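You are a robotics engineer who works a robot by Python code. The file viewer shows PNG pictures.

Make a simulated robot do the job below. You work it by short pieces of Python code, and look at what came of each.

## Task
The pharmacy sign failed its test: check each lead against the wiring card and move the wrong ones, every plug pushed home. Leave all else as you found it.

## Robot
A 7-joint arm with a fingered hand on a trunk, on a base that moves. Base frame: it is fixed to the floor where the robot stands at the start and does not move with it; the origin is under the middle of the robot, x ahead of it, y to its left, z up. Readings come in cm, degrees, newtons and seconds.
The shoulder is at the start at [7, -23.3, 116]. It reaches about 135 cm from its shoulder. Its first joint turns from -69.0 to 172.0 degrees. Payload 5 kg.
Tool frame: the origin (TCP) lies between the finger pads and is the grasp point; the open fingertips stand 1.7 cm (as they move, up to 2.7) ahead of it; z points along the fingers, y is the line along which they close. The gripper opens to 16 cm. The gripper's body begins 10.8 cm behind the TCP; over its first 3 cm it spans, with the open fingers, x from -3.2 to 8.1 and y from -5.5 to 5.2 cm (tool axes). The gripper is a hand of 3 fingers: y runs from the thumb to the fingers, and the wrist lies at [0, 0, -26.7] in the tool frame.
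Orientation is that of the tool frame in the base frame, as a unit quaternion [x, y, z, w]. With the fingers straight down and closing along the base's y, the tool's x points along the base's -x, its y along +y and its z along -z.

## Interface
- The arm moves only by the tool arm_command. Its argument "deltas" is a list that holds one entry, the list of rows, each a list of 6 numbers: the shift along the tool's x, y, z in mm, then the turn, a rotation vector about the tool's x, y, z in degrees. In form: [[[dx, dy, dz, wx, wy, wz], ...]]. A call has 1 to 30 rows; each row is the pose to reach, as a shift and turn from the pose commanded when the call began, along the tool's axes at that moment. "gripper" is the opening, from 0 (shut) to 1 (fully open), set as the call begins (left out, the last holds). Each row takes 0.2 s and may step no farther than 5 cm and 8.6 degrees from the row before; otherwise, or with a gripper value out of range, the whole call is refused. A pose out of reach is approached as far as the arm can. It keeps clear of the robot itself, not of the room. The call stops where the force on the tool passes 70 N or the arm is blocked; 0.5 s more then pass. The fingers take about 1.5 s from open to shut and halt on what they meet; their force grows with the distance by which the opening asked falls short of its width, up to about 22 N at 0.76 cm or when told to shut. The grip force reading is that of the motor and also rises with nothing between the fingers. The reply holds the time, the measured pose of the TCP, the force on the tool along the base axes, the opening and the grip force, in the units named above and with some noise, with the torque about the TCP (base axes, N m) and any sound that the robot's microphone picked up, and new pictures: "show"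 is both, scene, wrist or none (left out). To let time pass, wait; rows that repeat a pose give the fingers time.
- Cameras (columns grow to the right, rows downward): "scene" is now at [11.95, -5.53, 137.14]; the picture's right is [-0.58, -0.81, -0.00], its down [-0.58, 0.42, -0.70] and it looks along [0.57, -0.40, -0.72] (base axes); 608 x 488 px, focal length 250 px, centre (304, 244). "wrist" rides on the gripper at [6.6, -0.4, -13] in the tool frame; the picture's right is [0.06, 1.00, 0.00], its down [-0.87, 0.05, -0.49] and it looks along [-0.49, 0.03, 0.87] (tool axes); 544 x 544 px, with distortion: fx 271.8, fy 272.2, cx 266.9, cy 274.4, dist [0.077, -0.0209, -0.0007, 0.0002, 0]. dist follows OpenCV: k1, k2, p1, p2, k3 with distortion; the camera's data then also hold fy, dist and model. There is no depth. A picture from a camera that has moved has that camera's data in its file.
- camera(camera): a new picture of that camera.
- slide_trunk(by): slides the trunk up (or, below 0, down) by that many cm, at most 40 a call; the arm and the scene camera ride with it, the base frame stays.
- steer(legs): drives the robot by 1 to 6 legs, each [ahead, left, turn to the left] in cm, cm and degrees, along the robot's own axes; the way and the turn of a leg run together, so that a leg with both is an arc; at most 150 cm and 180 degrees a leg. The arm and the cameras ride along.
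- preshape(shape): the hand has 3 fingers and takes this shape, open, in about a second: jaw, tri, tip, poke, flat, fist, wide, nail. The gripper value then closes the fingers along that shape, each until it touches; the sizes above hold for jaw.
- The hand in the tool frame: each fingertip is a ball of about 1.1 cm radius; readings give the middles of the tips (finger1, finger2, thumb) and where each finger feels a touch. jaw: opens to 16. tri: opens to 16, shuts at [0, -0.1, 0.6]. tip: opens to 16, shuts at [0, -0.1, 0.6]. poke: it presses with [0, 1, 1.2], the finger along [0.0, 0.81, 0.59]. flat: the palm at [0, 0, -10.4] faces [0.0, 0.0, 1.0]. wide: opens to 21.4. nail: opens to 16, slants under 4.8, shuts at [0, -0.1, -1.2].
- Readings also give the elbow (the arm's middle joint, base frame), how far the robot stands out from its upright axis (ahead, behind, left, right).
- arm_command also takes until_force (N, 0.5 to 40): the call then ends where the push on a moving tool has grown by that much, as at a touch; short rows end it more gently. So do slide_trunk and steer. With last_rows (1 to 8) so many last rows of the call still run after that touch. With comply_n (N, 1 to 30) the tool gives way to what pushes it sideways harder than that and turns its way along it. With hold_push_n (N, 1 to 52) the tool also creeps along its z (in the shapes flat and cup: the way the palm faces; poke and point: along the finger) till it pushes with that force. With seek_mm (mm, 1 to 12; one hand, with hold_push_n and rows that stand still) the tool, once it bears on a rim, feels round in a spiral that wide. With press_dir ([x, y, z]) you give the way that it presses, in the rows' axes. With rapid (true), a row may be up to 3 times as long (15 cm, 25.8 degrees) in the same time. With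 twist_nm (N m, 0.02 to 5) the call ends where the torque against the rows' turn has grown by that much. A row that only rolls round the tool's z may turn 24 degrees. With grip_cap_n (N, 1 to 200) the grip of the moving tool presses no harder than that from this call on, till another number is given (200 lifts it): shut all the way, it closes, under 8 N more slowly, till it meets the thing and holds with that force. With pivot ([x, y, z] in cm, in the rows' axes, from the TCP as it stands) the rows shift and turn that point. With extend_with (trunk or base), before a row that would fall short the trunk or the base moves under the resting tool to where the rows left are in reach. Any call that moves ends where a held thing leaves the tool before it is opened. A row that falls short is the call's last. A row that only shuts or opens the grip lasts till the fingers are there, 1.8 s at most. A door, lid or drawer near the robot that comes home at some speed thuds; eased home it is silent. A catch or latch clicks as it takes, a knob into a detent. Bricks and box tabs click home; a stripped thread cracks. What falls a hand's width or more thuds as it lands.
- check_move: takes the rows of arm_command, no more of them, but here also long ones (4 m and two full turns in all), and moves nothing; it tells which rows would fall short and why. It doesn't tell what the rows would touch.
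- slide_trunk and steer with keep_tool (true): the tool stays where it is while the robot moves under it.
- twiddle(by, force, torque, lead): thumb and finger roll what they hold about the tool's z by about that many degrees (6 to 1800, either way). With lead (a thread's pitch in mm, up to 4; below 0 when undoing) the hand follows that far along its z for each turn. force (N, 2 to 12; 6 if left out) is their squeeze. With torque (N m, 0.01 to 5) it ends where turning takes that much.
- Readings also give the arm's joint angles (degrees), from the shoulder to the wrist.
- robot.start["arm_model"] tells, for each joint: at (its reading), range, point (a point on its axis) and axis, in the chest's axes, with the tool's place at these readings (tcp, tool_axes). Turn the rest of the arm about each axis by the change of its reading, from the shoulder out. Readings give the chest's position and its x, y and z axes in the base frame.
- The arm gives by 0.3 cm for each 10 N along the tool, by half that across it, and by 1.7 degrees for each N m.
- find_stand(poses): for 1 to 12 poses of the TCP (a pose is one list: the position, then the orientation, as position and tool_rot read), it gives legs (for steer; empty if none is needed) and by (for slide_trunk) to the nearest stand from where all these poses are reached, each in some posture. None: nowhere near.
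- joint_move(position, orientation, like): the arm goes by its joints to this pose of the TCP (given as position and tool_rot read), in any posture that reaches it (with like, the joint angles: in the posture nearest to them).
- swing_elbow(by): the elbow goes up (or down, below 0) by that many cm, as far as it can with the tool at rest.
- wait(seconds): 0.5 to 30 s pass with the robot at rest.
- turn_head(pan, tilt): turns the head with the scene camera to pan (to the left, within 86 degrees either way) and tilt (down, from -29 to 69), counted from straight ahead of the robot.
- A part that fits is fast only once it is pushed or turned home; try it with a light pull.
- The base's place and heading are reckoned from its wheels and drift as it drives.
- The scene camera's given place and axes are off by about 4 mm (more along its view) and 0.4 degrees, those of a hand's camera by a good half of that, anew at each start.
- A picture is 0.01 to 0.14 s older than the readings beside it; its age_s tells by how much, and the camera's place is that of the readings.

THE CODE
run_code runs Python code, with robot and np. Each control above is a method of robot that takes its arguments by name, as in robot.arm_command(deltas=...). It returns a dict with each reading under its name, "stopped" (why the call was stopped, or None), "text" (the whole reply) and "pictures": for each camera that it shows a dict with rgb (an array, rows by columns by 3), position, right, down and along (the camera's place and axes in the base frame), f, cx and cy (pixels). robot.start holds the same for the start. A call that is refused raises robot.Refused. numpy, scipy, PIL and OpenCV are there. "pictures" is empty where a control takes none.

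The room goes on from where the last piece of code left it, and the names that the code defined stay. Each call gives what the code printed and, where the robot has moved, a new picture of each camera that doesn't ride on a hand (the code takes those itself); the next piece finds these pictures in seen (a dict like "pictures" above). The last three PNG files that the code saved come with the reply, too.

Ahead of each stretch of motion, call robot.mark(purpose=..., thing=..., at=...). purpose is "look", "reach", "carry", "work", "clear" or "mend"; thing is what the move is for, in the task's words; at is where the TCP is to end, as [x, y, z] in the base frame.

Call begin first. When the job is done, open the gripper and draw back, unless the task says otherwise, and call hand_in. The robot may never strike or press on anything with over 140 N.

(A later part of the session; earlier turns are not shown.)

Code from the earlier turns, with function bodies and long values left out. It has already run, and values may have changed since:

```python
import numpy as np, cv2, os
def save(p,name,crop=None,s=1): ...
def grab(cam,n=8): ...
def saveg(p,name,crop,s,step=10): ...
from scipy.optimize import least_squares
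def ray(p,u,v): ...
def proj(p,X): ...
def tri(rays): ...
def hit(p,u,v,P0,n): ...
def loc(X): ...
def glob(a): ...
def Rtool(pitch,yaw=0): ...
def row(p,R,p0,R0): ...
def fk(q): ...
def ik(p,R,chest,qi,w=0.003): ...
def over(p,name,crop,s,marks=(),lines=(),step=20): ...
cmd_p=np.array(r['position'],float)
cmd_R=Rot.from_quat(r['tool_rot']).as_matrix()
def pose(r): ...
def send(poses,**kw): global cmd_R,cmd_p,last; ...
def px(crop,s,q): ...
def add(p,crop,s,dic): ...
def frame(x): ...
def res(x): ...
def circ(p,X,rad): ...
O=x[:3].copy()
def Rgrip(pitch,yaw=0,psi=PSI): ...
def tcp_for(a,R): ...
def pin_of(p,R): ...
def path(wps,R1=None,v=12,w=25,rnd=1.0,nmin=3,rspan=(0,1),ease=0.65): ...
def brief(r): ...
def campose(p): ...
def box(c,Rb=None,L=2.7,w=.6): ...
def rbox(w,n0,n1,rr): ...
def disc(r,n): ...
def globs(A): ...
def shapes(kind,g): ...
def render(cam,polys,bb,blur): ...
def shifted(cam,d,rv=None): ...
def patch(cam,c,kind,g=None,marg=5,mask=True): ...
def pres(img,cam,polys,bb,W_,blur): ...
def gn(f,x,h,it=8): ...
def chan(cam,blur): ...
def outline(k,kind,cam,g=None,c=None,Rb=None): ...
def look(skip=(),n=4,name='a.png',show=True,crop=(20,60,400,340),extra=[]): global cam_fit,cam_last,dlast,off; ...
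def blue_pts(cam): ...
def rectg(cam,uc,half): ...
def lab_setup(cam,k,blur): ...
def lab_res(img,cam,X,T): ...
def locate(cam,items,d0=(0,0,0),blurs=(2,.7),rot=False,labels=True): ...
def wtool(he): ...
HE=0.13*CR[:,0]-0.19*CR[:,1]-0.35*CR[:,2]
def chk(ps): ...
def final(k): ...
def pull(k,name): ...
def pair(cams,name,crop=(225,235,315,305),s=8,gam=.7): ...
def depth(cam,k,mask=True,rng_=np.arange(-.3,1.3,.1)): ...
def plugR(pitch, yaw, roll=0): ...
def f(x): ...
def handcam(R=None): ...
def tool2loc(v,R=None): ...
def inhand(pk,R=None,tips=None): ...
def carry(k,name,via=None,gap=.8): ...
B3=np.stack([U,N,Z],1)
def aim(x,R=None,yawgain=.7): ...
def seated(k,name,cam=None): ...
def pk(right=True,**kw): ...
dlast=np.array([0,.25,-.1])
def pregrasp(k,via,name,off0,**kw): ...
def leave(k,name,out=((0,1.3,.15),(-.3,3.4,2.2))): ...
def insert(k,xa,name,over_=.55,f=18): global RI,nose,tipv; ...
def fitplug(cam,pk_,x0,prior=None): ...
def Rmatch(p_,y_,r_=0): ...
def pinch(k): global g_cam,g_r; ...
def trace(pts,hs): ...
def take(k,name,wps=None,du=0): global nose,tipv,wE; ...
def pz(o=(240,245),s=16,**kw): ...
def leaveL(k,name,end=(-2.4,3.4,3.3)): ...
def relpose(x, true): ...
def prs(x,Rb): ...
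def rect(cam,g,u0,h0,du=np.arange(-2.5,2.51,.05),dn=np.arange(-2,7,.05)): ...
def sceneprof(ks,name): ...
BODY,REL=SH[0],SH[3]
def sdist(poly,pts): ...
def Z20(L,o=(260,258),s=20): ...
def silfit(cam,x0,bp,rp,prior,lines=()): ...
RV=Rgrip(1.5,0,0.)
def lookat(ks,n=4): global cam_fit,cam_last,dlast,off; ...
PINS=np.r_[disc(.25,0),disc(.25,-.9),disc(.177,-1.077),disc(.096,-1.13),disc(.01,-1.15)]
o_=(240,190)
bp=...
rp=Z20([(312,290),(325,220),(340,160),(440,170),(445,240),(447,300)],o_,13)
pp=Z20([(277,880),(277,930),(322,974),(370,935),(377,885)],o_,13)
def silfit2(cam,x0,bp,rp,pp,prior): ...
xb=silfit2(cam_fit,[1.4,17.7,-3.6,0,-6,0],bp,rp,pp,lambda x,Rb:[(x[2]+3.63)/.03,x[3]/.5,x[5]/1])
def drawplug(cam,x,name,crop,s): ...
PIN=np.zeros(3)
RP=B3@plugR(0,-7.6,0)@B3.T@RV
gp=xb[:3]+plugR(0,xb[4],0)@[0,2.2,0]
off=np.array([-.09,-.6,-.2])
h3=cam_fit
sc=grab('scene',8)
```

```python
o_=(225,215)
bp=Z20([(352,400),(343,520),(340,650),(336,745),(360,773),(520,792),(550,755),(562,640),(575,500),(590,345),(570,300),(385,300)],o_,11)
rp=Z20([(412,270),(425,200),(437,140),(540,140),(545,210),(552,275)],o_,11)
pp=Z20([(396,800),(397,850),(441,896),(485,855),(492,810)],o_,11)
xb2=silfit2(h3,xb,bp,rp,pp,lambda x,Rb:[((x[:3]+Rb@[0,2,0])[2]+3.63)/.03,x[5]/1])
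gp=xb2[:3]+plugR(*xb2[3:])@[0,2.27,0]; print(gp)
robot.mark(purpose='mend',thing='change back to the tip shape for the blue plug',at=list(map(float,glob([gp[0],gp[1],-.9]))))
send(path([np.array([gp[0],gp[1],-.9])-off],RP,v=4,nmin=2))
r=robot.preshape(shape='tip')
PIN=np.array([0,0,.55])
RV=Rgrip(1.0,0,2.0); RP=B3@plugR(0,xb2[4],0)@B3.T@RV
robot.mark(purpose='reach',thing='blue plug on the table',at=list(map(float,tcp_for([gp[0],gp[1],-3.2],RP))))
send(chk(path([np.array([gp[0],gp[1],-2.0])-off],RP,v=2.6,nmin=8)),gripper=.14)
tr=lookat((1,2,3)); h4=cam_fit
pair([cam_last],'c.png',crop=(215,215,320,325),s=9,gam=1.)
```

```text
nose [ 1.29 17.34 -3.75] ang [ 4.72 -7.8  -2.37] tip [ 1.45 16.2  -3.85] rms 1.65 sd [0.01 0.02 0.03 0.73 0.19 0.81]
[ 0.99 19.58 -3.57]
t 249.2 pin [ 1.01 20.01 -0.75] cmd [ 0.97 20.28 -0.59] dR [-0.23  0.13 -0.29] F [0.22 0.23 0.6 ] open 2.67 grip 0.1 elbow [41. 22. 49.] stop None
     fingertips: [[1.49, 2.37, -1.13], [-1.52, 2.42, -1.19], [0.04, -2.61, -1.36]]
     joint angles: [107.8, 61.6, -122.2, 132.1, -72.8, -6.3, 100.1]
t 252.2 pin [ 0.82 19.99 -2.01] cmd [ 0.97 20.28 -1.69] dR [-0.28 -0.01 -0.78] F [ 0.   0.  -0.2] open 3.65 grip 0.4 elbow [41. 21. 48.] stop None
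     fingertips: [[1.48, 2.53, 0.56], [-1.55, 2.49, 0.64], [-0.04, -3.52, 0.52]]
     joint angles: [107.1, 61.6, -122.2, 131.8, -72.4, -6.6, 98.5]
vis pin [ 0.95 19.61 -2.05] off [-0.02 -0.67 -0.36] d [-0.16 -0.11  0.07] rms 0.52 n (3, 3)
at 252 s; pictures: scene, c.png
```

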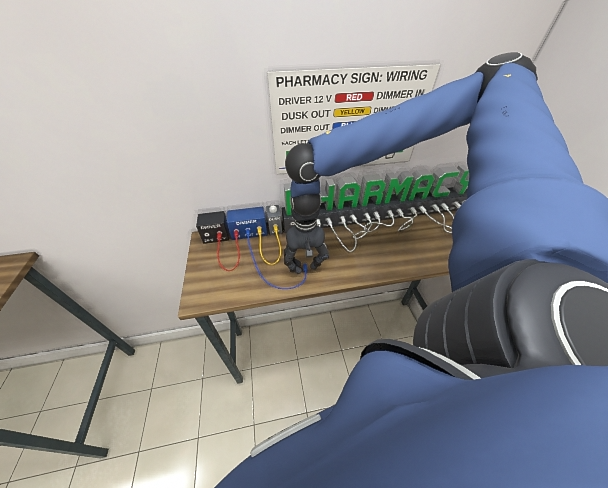

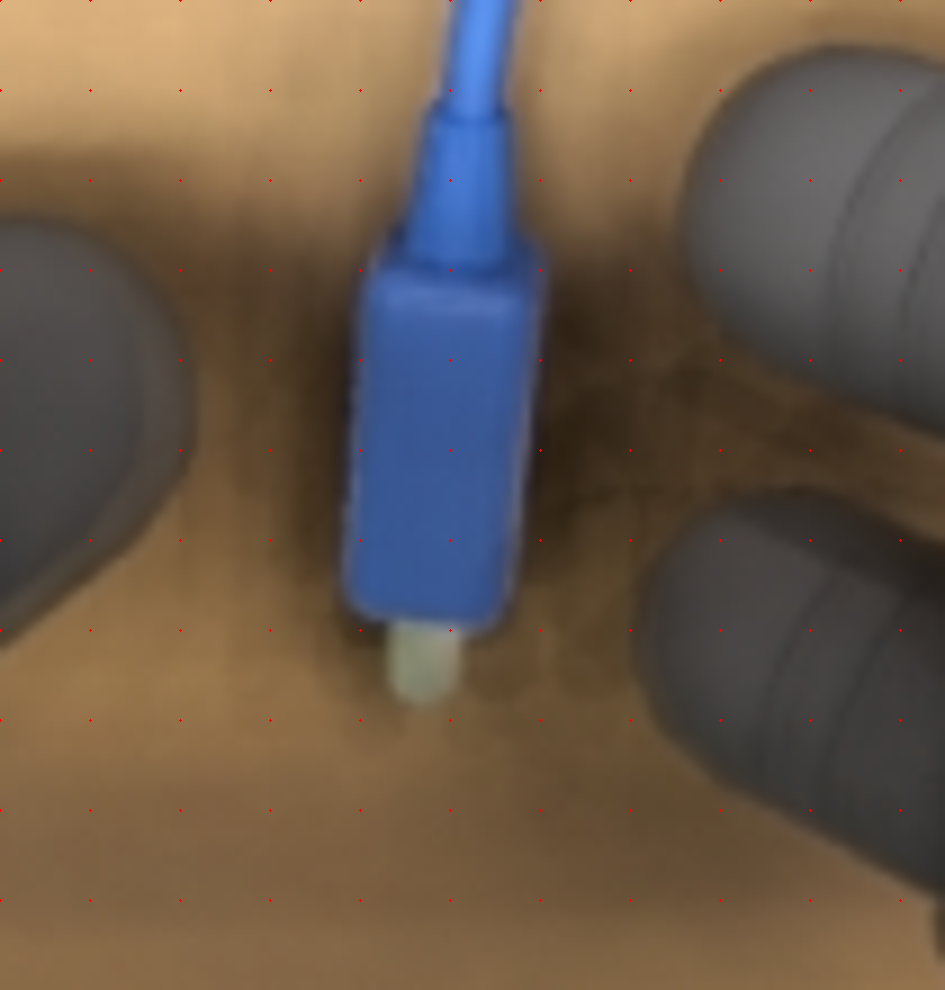

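```python
o_=(215,215)
bp=Z20([(360,310),(352,430),(345,540),(343,595),(370,616),(480,628),(507,595),(520,510),(533,400),(548,275),(535,240),(388,238)],o_,9)
rp=Z20([(408,215),(420,160),(430,110),(510,112),(514,170),(520,222)],o_,9)
pp=Z20([(388,640),(388,675),(422,707),(458,678),(463,642)],o_,9)
xb3=silfit2(h4,xb2,bp,rp,pp,lambda x,Rb:[((x[:3]+Rb@[0,2,0])[2]+3.63)/.03,x[5]/1,(x[3]-4.7)/1])
gp=xb3[:3]+plugR(*xb3[3:])@[0,2.25,0]; print(gp)
r=send(path([np.array([gp[0]+.05,gp[1],-3.6])-off],RP,v=1.6,ease=0),gripper=.14,until_force=4)
tr=lookat((1,2,3)); h5=cam_fit
pair([cam_last],'c.png',crop=(215,215,320,325),s=9,gam=1.)
```

```text
nose [ 1.3  17.35 -3.79] ang [ 5.39 -7.75 -2.33] tip [ 1.45 16.22 -3.9 ] rms 1.50 sd [0.01 0.02 0.03 0.59 0.2  0.81]
[ 1.   19.57 -3.58]
t 254.0 pin [ 1.03 19.91 -3.05] cmd [ 1.03 19.91 -3.05] dR [0. 0. 0.] F [-0.08 -0.18  0.1 ] open 2.25 grip 0.1 elbow [40. 21. 48.] stop stopped in row 5: the force on the tool changed by as much as was asked; the commanded pose now lies on the row's line, as far along as the tool got
     fingertips: [[1.47, 2.15, 0.72], [-1.43, 2.12, 0.58], [-0.01, -2.26, 0.54]]
     joint angles: [106.8, 61.3, -123.4, 131.4, -71.2, -7.4, 98.1]
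     stopped in row 5: the force on the tool changed by as much as was asked; the commanded pose now lies on the row's line, as far along as the tool got
vis pin [ 1.05 19.5  -3.17] off [ 0.01 -0.41 -0.12] d [-0.08 -0.25  0.02] rms 0.49 n (3, 3)
at 254 s; pictures: scene, c.png
```

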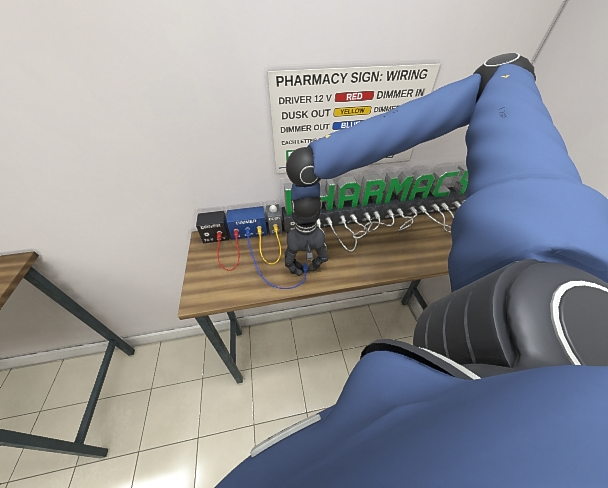

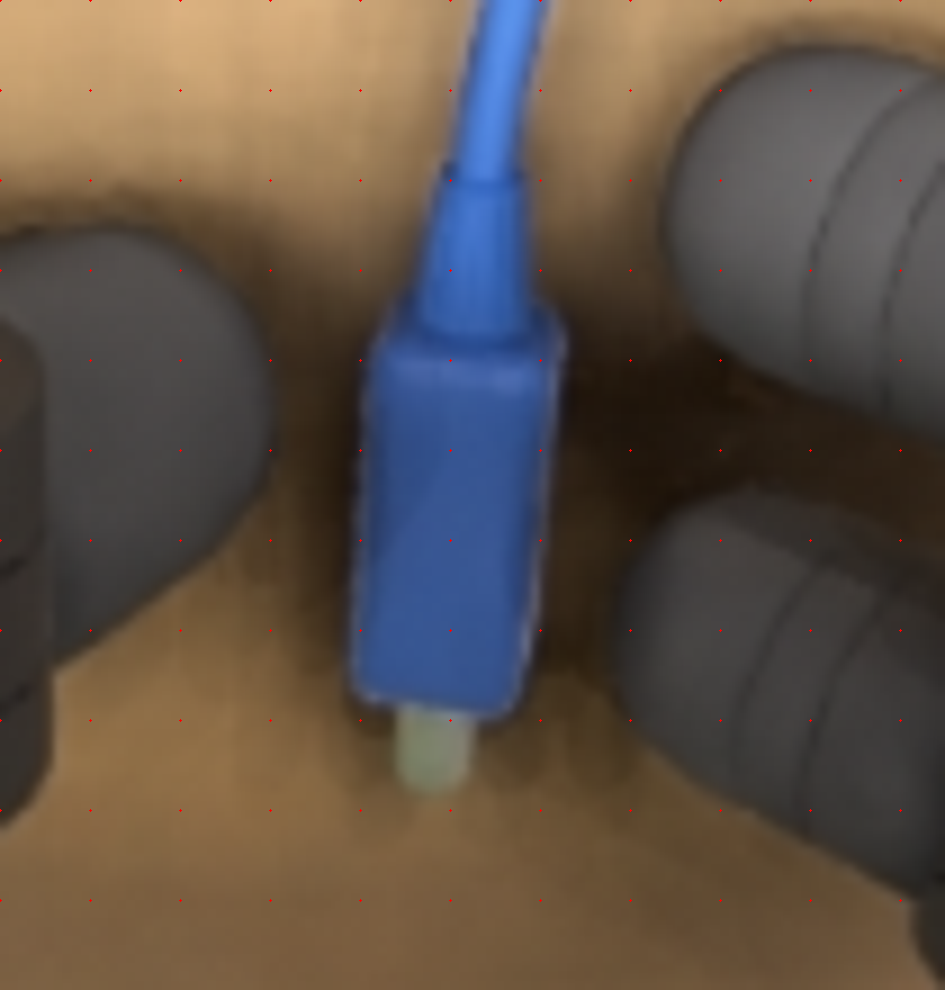

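```python
r=send([(cmd_p,cmd_R)]*5,gripper=0.0,grip_cap_n=14,hold_push_n=3)
tr=lookat((1,2,3)); h6=cam_fit
pair([cam_last],'c.png',crop=(215,215,320,325),s=9,gam=1.)
```

```text
t 256.4 pin [ 1.02 19.91 -3.08] cmd [ 1.03 19.91 -3.05] dR [-0.11  0.03 -0.  ] F [-0.14  1.83  2.5 ] open 0.53 grip 14.1 elbow [40. 21. 48.] stop None
     mean force: [-0.15, -0.04, 3.48]
     fingertips: [[1.57, 1.08, 0.56], [-1.5, 1.32, 0.62], [0.01, -1.48, 0.36]]
     touch: [[1.42, 0.39, 1.24], [-1.39, 0.48, 0.76], [-0.12, -0.56, 0.72]]
     joint angles: [106.7, 61.3, -123.4, 131.3, -71.2, -7.5, 98.0]
vis pin [ 1.05 19.43 -3.21] off [ 0.01 -0.48 -0.16] d [-0.06 -0.3  -0.01] rms 0.48 n (3, 3)
at 257 s; pictures: scene, c.png
```

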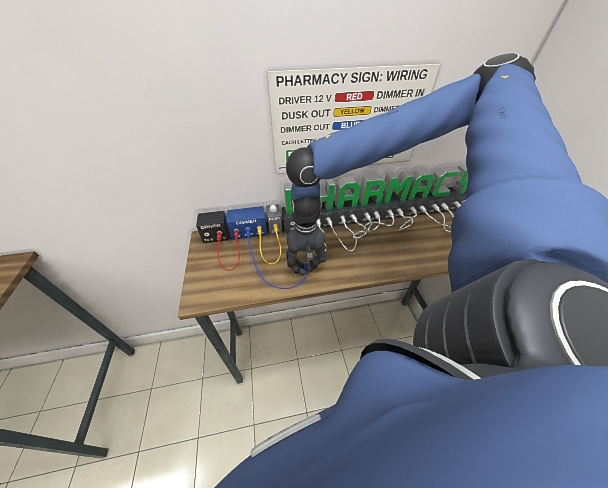

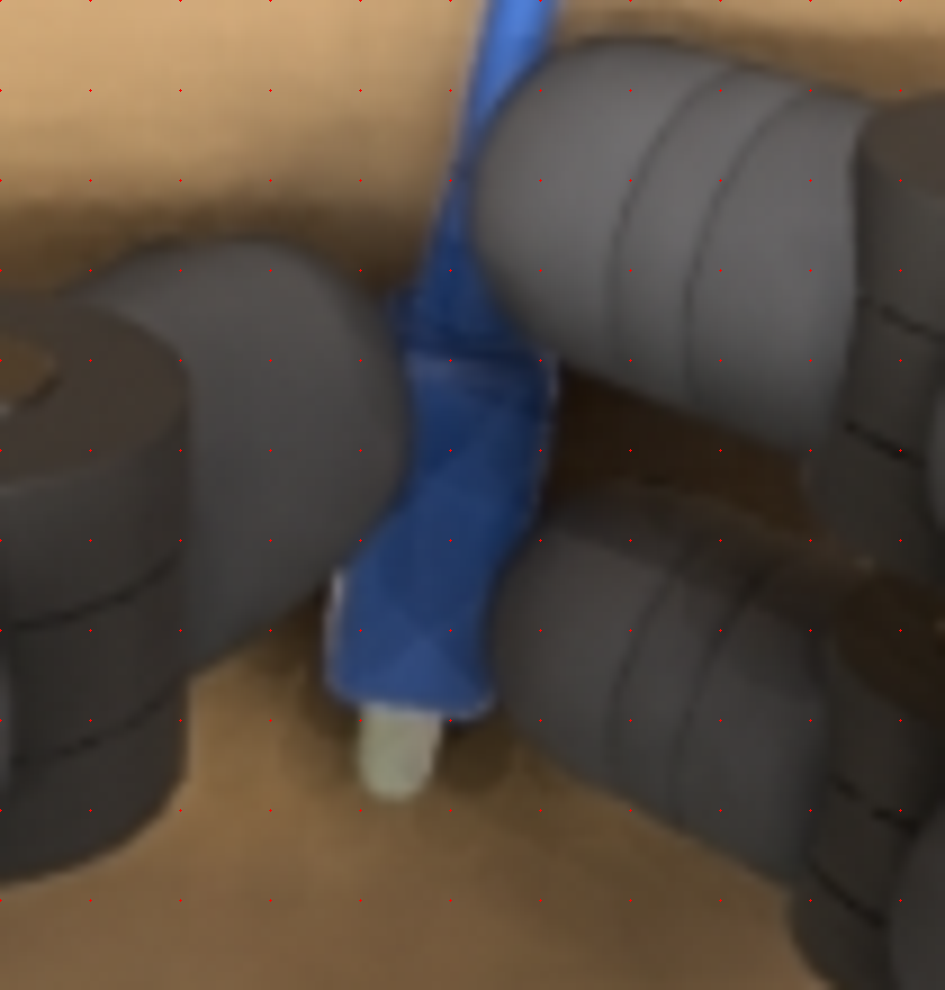

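```python
bp=Z20([(336,580),(329,640),(328,685),(360,706),(470,720),(553,390),(550,440),(540,500)],o_,9)
rp=Z20([(420,275),(432,230),(442,195)],o_,9)
pp=Z20([(362,720),(358,770),(392,803),(430,775),(441,725)],o_,9)
xg=silfit2(h6,xb3,bp,rp,pp,lambda x,Rb:[((x[:3]+Rb@[0,2,0])[2]+3.63)/.03,x[5]/2,(x[3]-4.7)/1.5])
robot.mark(purpose='carry',thing='blue plug to P IN',at=list(map(float,tcp_for([0,2.3,.4],RV))))
c=pin_of(cmd_p,cmd_R)
r=send(path([c+[0,-.1,1.0],c+[-.1,-1.2,3.6]],RP,v=4,rnd=.4,nmin=5))
tr=lookat((1,2,3),n=3); h7=cam_fit
pair([h6,cam_last],'c.png',crop=(230,215,305,315),s=9,gam=.9)
```

```text
nose [ 1.51 17.18 -3.81] ang [  5.48 -11.2    2.23] tip [ 1.73 16.06 -3.92] rms 0.93 sd [0.01 0.03 0.04 0.91 0.22 1.36]
t 258.5 pin [ 0.87 18.73  0.31] cmd [ 0.93 18.71  0.55] dR [ 0.15 -0.12  0.42] F [0.04 0.09 0.2 ] open 0.01 grip 13.5 elbow [41. 22. 49.] stop None
     fingertips: [[1.59, 0.56, 0.49], [-1.5, 0.91, 0.6], [0.01, -0.88, 0.29]]
     touch: [[0.99, 0.26, 1.49], [-1.18, 0.39, 1.7], [-0.04, -0.14, 1.01]]
     joint angles: [109.5, 62.0, -121.2, 131.2, -74.0, -3.6, 96.6]
vis pin [ 0.89 18.44  0.3 ] off [-0.05 -0.27 -0.24] d [-0.14 -0.14  0.11] rms 0.46 n (3, 3)
at 259 s; pictures: scene, c.png
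```

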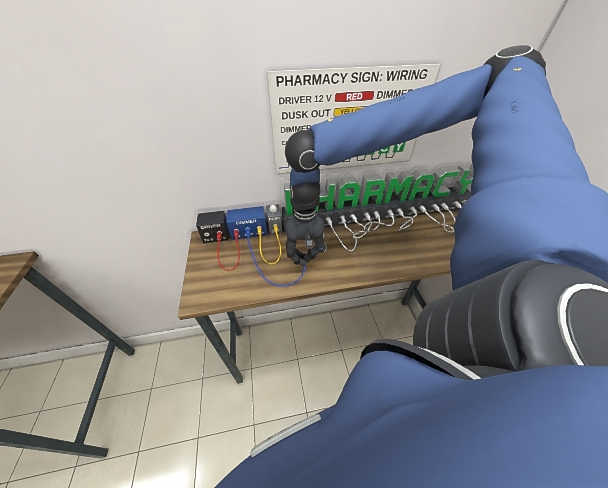

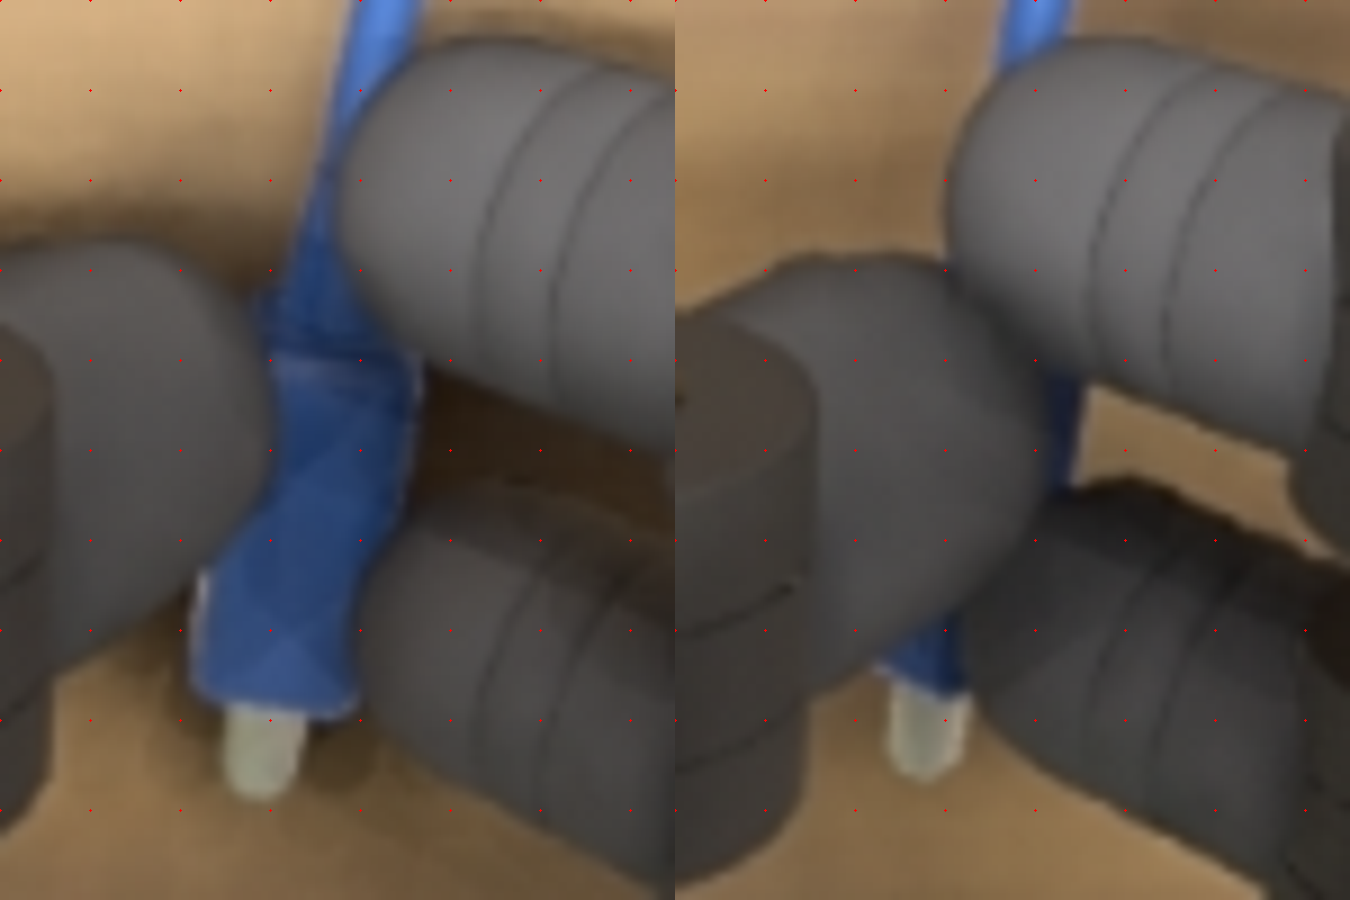

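```python
tr=lookat((1,2,3),n=8); h7=cam_fit
pair([cam_last],'a.png',crop=(235,200,300,315),s=12,gam=.6)
sc=grab('scene',16); saveg(sc,'b.png',(285,235,330,280),24,10)
```

```text
vis pin [ 0.89 18.45  0.31] off [-0.05 -0.26 -0.24] d [-0.14 -0.14  0.11] rms 0.45 n (3, 3)
at 259 s; pictures: a.png, b.png
```

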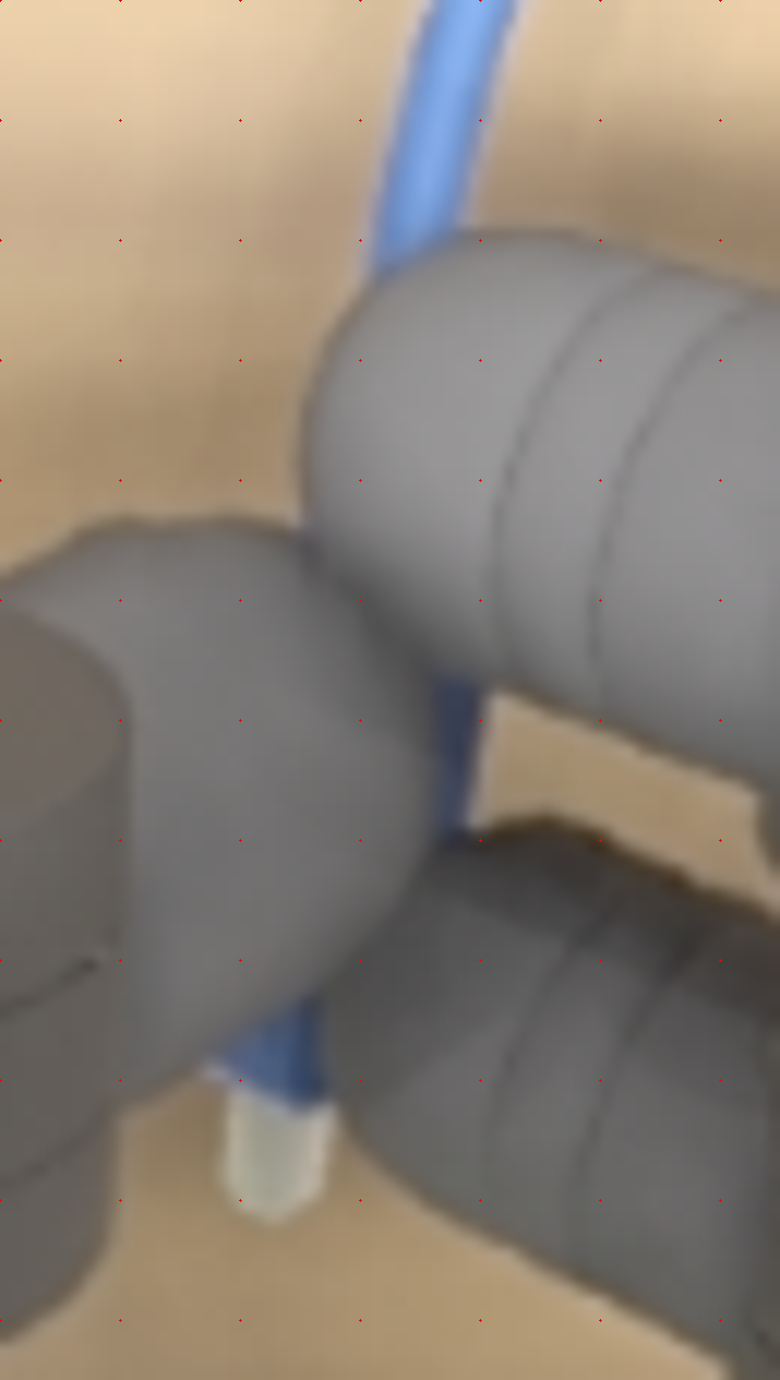

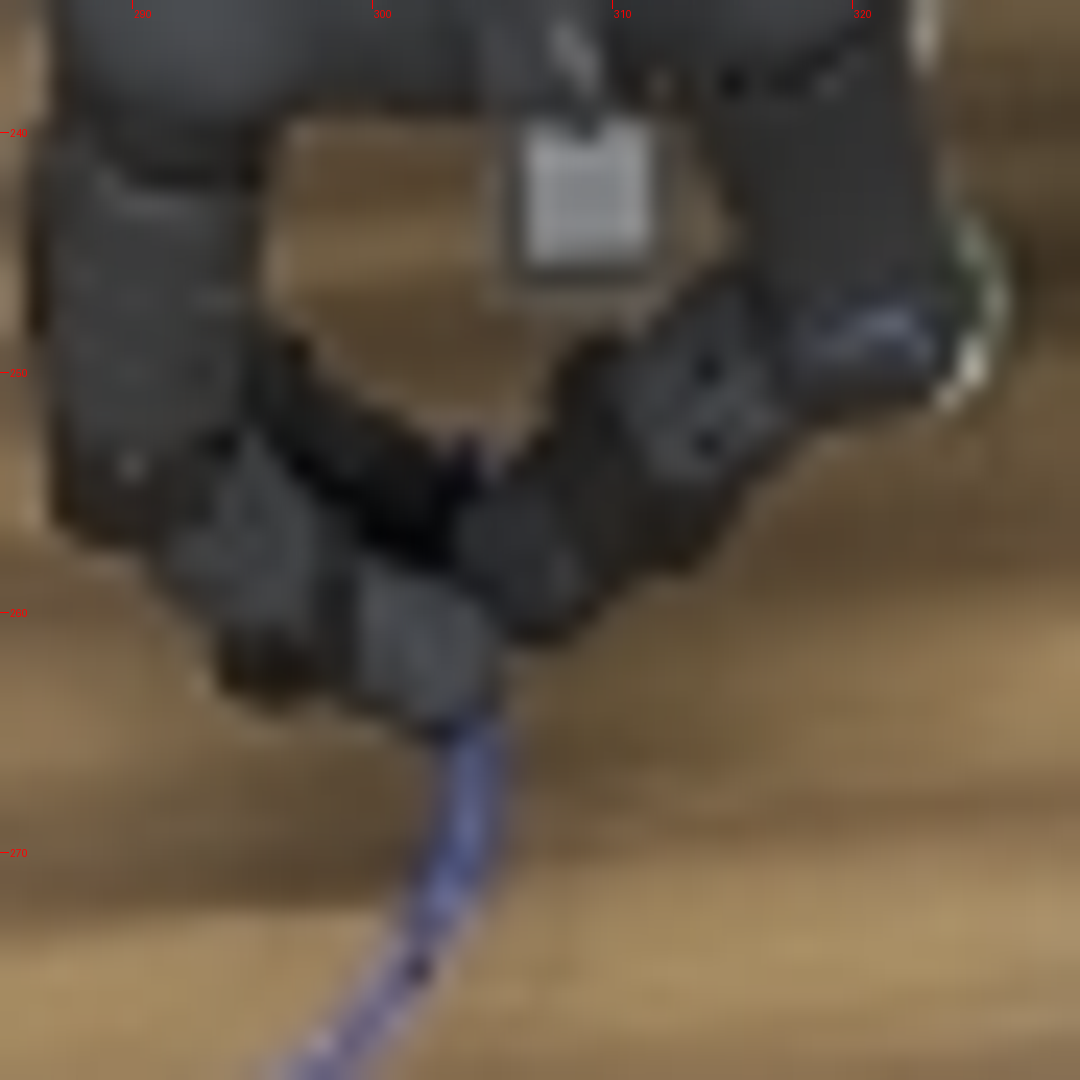

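```python
def hand_of(cam):
    p,R=campose(cam); return p-R@HE,R
def intool(cam,a):
    p,R=hand_of(cam); return R.T@(globs(np.atleast_2d(a))[0]-p)
n6=intool(h6,xg[:3]); r6=intool(h6,xg[:3]+plugR(*xg[3:])@[0,3.7,0]); print('on table: nose',n6,'relief end',r6)
o_=(235,200)
pp=Z20([(226,1110),(220,1180),(240,1212),(272,1224),(312,1203),(327,1160),(332,1120)],o_,12)
bp=Z20([(207,1075),(250,1093),(300,1112),(330,1108),(490,700),(478,770),(467,820)],o_,12)
# pin as it really looks: calibrated on the on-table view
PINS=np.r_[disc(.25,0),disc(.25,-.87),disc(.177,-1.047),disc(.096,-1.10),disc(.01,-1.12)]
p7,R7=hand_of(h7)
for roll0 in (-35,35):
  for zr in (1.15,1.4):
    def pr(x,Rb):
        nt=intool(h7,x[:3]); rt=intool(h7,x[:3]+Rb@[0,3.7,0]); q=proj(h7,globs(np.atleast_2d(x[:3]+Rb@[0,3.8,0])))[0]
        return [(nt[0]-n6[0])/.06,(rt[2]-zr)/.08,(q[0]-267)/.8]
    x0=np.r_[loc(p7+R7@(n6+[0,0,.3])),3,-10,roll0]
    x=silfit2(h7,x0,bp,[],pp,pr); print('   tool nose',intool(h7,x[:3]),'tip',intool(h7,x[:3]+plugR(*x[3:])@[0,-1.12,0]),'end',intool(h7,x[:3]+plugR(*x[3:])@[0,3.7,0]))
    if zr==1.4: drawplug(h7,x,'a.png' if roll0<0 else 'b.png',(235,215,300,315),10); globals()['xh%d'%(roll0>0)]=x
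```

```text
on table: nose [-2.28 -0.2   1.19] relief end [1.39 0.1  0.76]
nose [ 1.4  16.2  -0.53] ang [  3.52  -9.75 -36.  ] tip [ 1.59 15.07 -0.6 ] rms 0.97 sd [0.01 0.04 0.06 0.92 0.39 3.3 ]
   tool nose [-2.27 -0.29  1.42] tip [-3.39 -0.37  1.51] end [ 1.41 -0.02  1.13]
nose [ 1.4  16.13 -0.62] ang [  2.34  -9.88 -36.28] tip [ 1.6  15.   -0.67] rms 1.09 sd [0.01 0.04 0.07 0.96 0.39 3.38]
   tool nose [-2.34 -0.29  1.52] tip [-3.45 -0.37  1.59] end [ 1.34 -0.01  1.3 ]
nose [ 1.4  16.2  -0.53] ang [ 3.52 -9.68 52.86] tip [ 1.59 15.07 -0.6 ] rms 0.97 sd [0.01 0.04 0.06 0.91 0.37 3.41]
   tool nose [-2.27 -0.29  1.42] tip [-3.39 -0.37  1.51] end [ 1.41 -0.02  1.13]
nose [ 1.4  16.13 -0.62] ang [ 2.29 -9.82 52.69] tip [ 1.6  15.   -0.67] rms 1.09 sd [0.01 0.04 0.07 0.96 0.37 3.46]
   tool nose [-2.34 -0.29  1.52] tip [-3.45 -0.37  1.58] end [ 1.34 -0.01  1.31]
at 259 s; pictures: a.png, b.png
```

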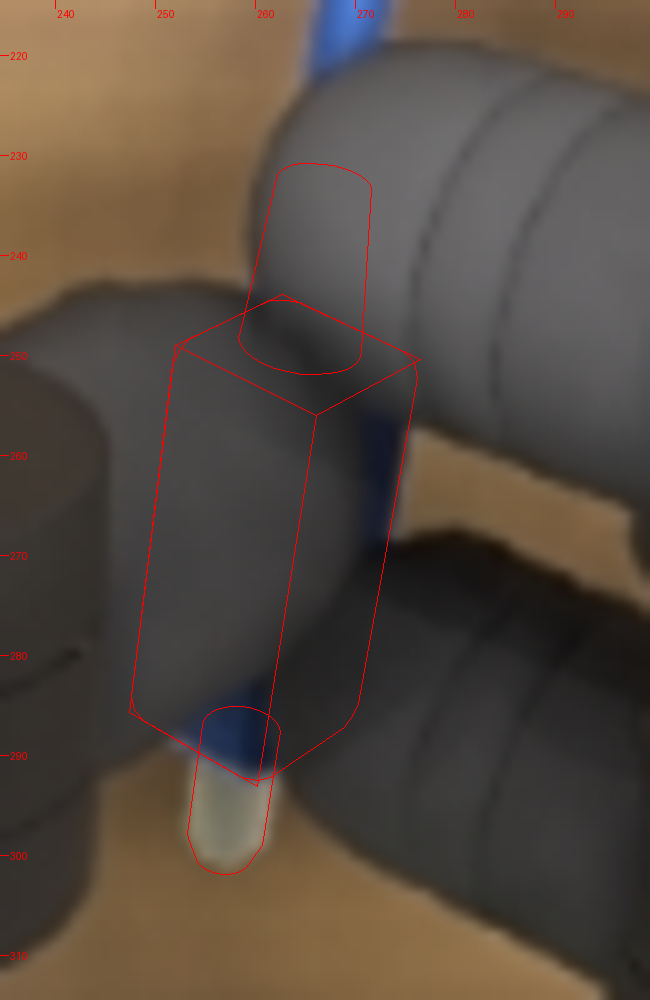

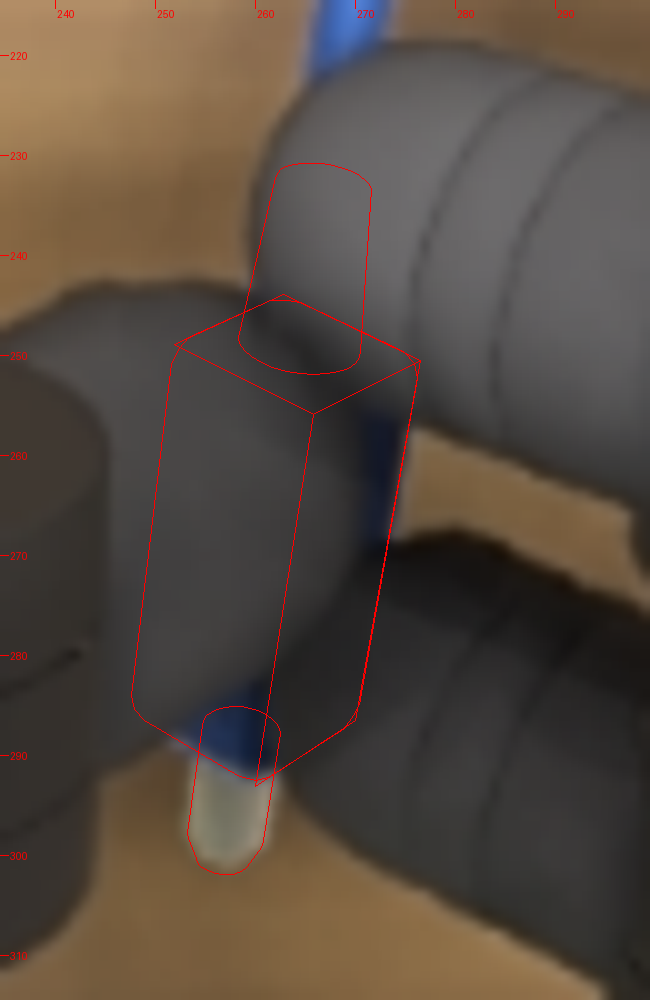

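```python
def plan_from(cam,x,cR):
    p,R=hand_of(cam); true=pin_of(p,R); M=plugR(x[3],x[4],0).T
    return B3@M@B3.T@cR, M@(x[:3]-true), M@(x[:3]+plugR(*x[3:])@[0,-1.12,0]-true)
xh=xh0.copy(); xh[:3]=[1.4,16.16,-.57]; xh[3]=3.0
RI,nose,tipv=plan_from(h7,xh,cmd_R); print(nose,tipv,[loc(O+RI[:,i]) for i in range(3)])
off=np.array([.05,-.35,-.2])
t=np.array([0,1.0,0])-tipv-off
robot.mark(purpose='carry',thing='blue plug to P IN',at=list(map(float,tcp_for(np.array([0,.3,0])-nose,RI))))
r=send(chk(path([t+[.3,7,.4],t+[0,1.5,.05],t],RI,v=8,rnd=1.0,rspan=(0,.75))))
tr=lookat((1,2,3),n=4); h8=cam_fit
saveg(cam_last,'b.png',(120,180,420,420),4,20)
pair([h7,cam_last],'a.png',crop=(235,215,295,330),s=10,gam=.6)
```

```text
[ 0.11 -2.38 -0.75] [ 0.11 -3.5  -0.75] [array([ 0.07,  1.  , -0.07]), array([-1.  ,  0.07, -0.  ]), array([-0.  , -0.07, -1.  ])]
t 260.7 pin [-0.48  4.83  0.68] cmd [-0.16  4.85  0.95] dR [ 0.04 -0.02  0.38] F [-0.42 -0.91  0.5 ] open 0.01 grip 14.4 elbow [38. 20. 51.] stop None
     fingertips: [[1.59, 0.56, 0.49], [-1.5, 0.91, 0.6], [0.01, -0.88, 0.29]]
     touch: [[0.95, 0.21, 1.49], [-1.02, 0.33, 1.6], [0.05, -0.14, 0.98]]
     joint angles: [109.6, 58.3, -121.8, 114.6, -71.4, -1.1, 74.2]
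vis pin [-0.22  4.62  0.79] off [-0.06 -0.23 -0.16] d [0.09 0.2  0.22] rms 0.66 n (2, 2)
at 261 s; pictures: scene, b.png, a.png
```

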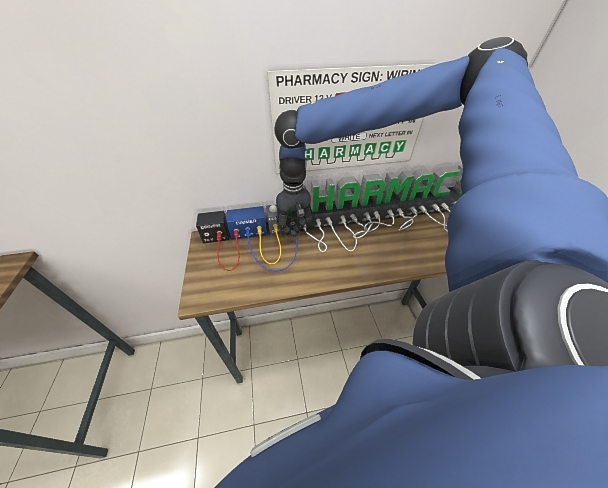

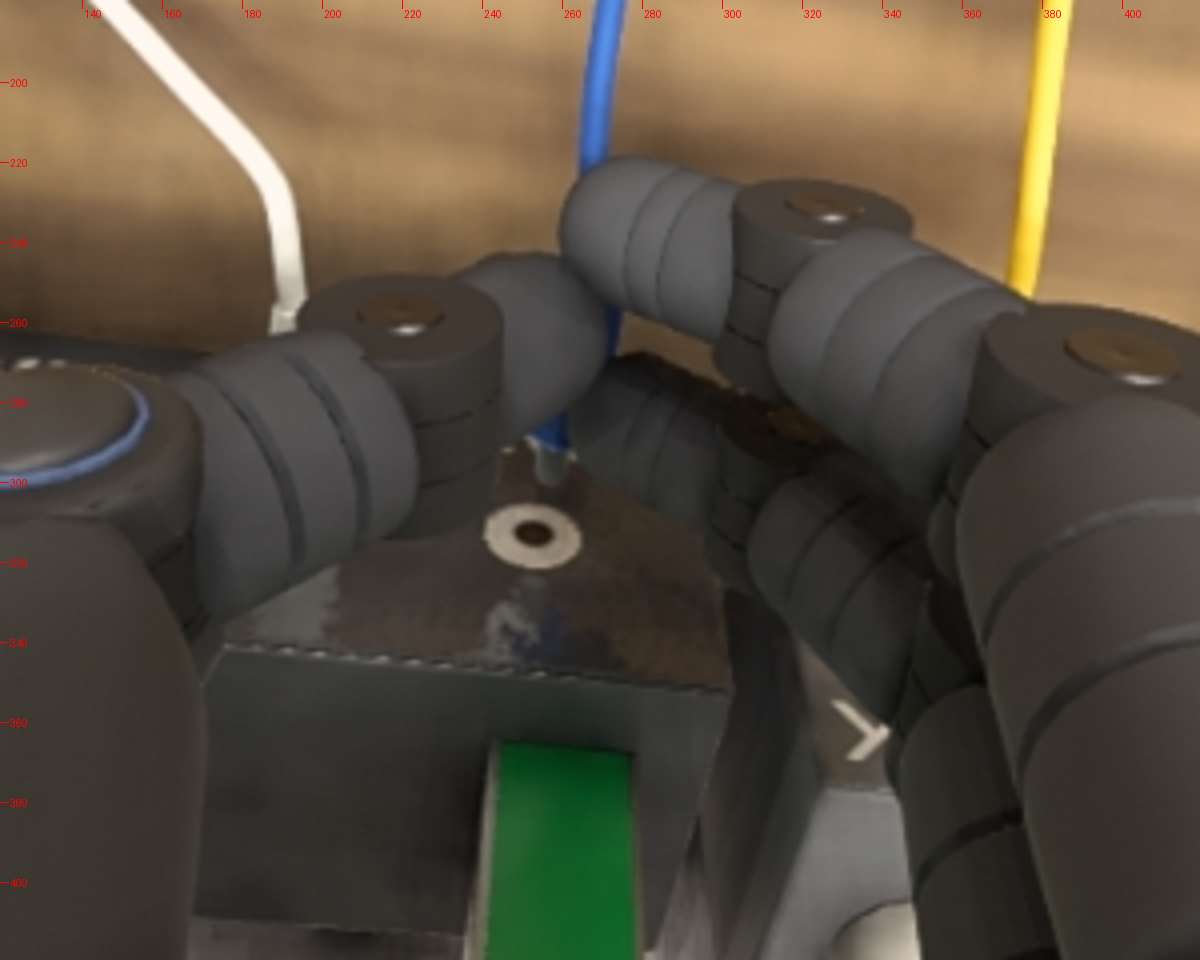

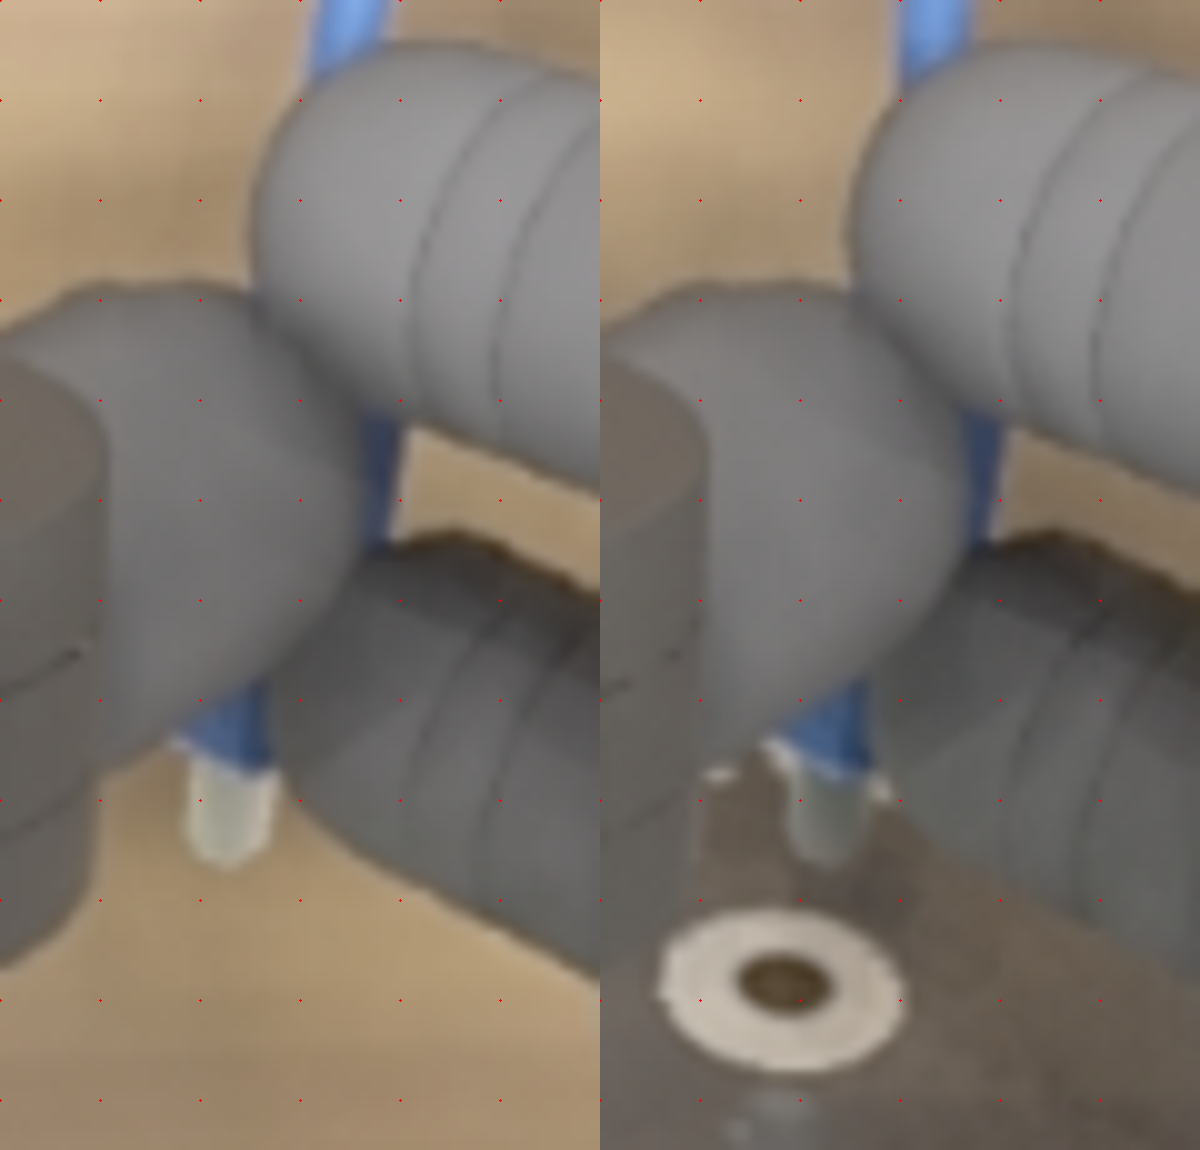

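```python
cam=grab('wrist',12)
d,e,m=locate(cam,{1:'empty'},dlast,labels=False); h8=shifted(cam,d); print(d,e,m)
p8,R8=hand_of(h8); true=pin_of(p8,R8); off=true-pin_of(cmd_p,cmd_R); print(true,off)
nt,rt=intool(h7,xh[:3]),intool(h7,xh[:3]+plugR(*xh[3:])@[0,3.7,0])
nl,rl=loc(p8+R8@nt),loc(p8+R8@rt); ax=(rl-nl)/3.7
x8=np.r_[nl,np.degrees(np.arcsin(ax[2])),np.degrees(np.arctan2(ax[0],ax[1])),-36]; print(x8,nl-1.12*ax)
Rb=plugR(*x8[3:]); Pn=PINS@Rb.T+x8[:3]; L_=outline(1,'empty',h8)
for S_ in (Pn,Pn*[1,-1,1]):
    X=globs(S_); h=cv2.convexHull(proj(h8,X).astype(np.float32),returnPoints=False)[:,0]; L_+=[(X[h[i]],X[h[(i+1)%len(h)]]) for i in range(len(h))]
c2=dict(h8); c2['rgb']=np.clip((h8['rgb'].astype(float)-35)*3.2,0,255)
over(c2,'a.png',(232,283,278,345),18,[],L_,10)
saveg(c2,'b.png',(232,283,278,345),18,10)
```

```text
[ 0.05 -0.09 -0.13] 0.3600244287720653 (1, 0)
[-0.26  4.34  0.44] [-0.1  -0.51 -0.51]
[ -0.15   1.96  -0.31  -0.04   0.08 -36.  ] [-0.15  0.84 -0.31]
at 261 s; pictures: a.png, b.png
```

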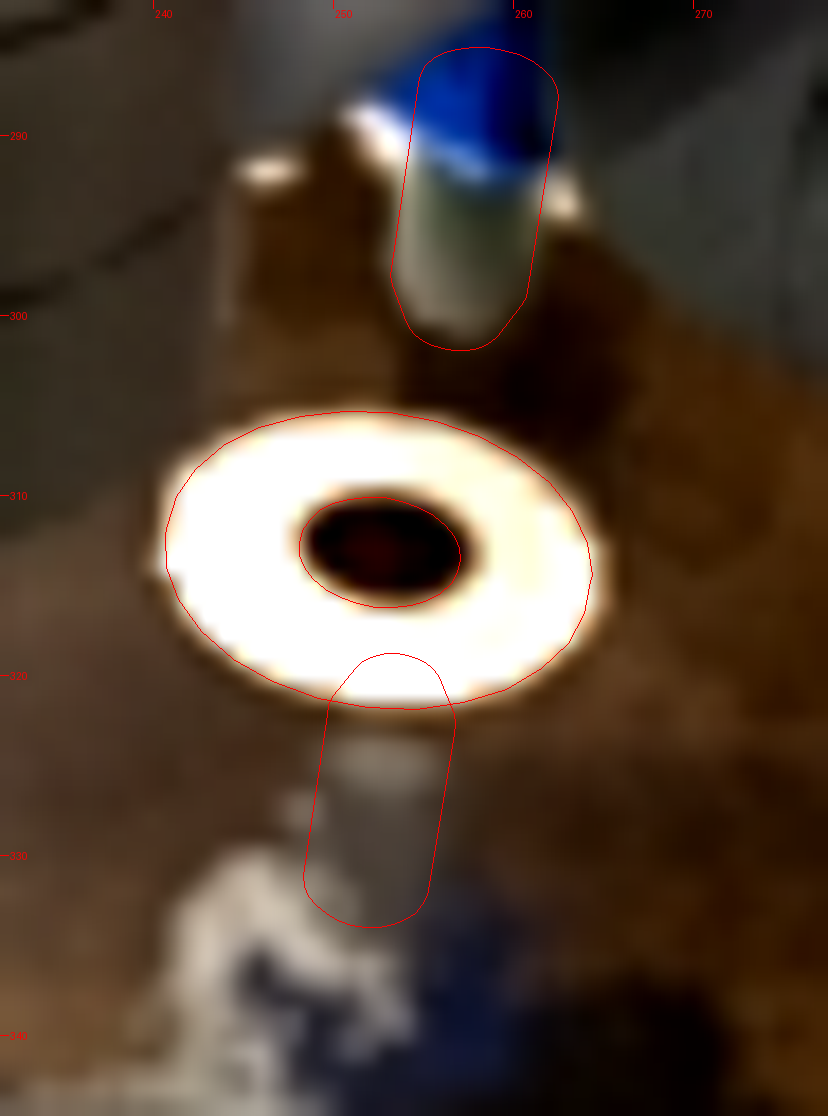

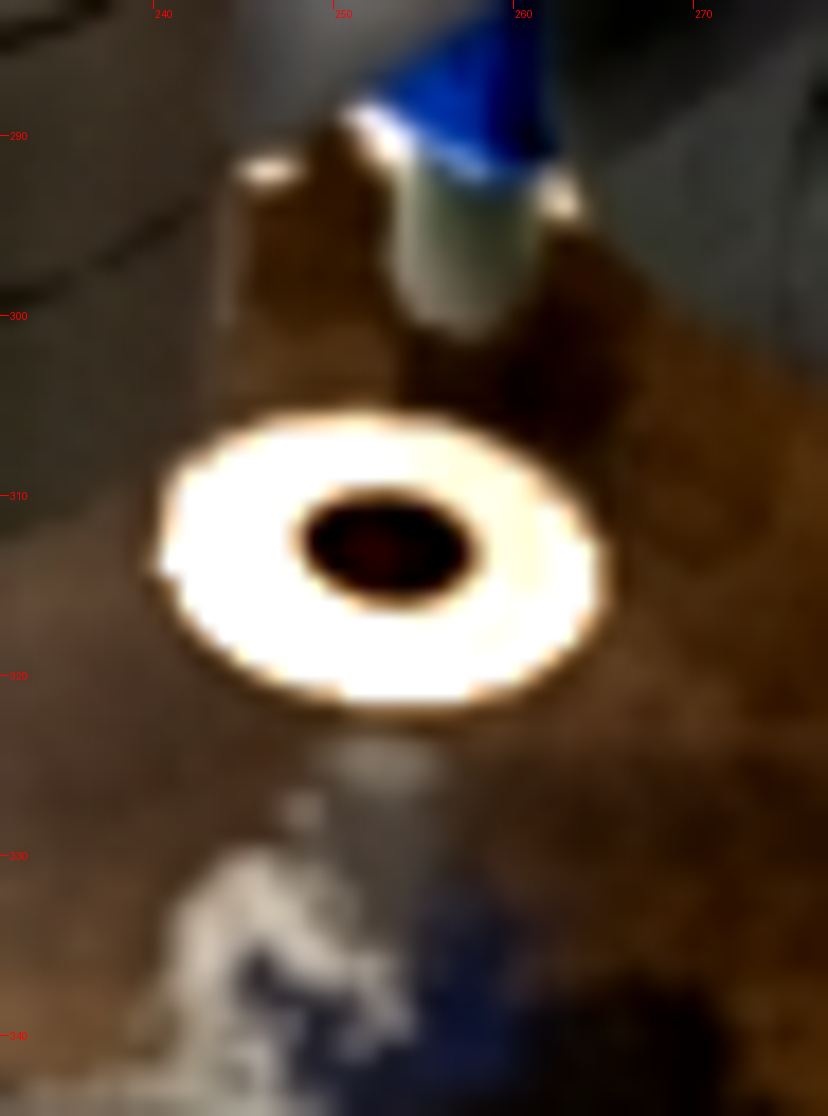

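```python
c=pin_of(cmd_p,cmd_R); tipnow=np.array([-.13,1.0,-.11])
t=c-tipnow
robot.mark(purpose='work',thing='push the blue plug into P IN',at=list(map(float,tcp_for(t+[0,-.8,0],RI))))
r=send(path([t+[0,.5,0],t+[0,-.5,0]],RI,v=1.3,rnd=.1,ease=0),until_force=4)
h9=grab('wrist',6)
pair([h8,h9],'a.png',crop=(235,265,280,330),s=14,gam=.6)
```

```text
t 262.3 pin [-0.38  3.46  0.9 ] cmd [-0.03  3.35  1.06] dR [ 0.04 -0.02  0.38] F [-0.3   2.68 -0.2 ] open 0.01 grip 13.6 elbow [38. 20. 50.] stop None
     fingertips: [[1.59, 0.56, 0.49], [-1.44, 0.83, 0.55], [-0.04, -0.84, 0.32]]
     touch: [[0.81, 0.14, 1.51], [-1.09, 0.34, 1.56], [-0.11, -0.42, 1.15]]
     joint angles: [109.4, 58.0, -121.6, 112.7, -71.4, -0.6, 72.7]
at 262 s; pictures: scene, a.png
```

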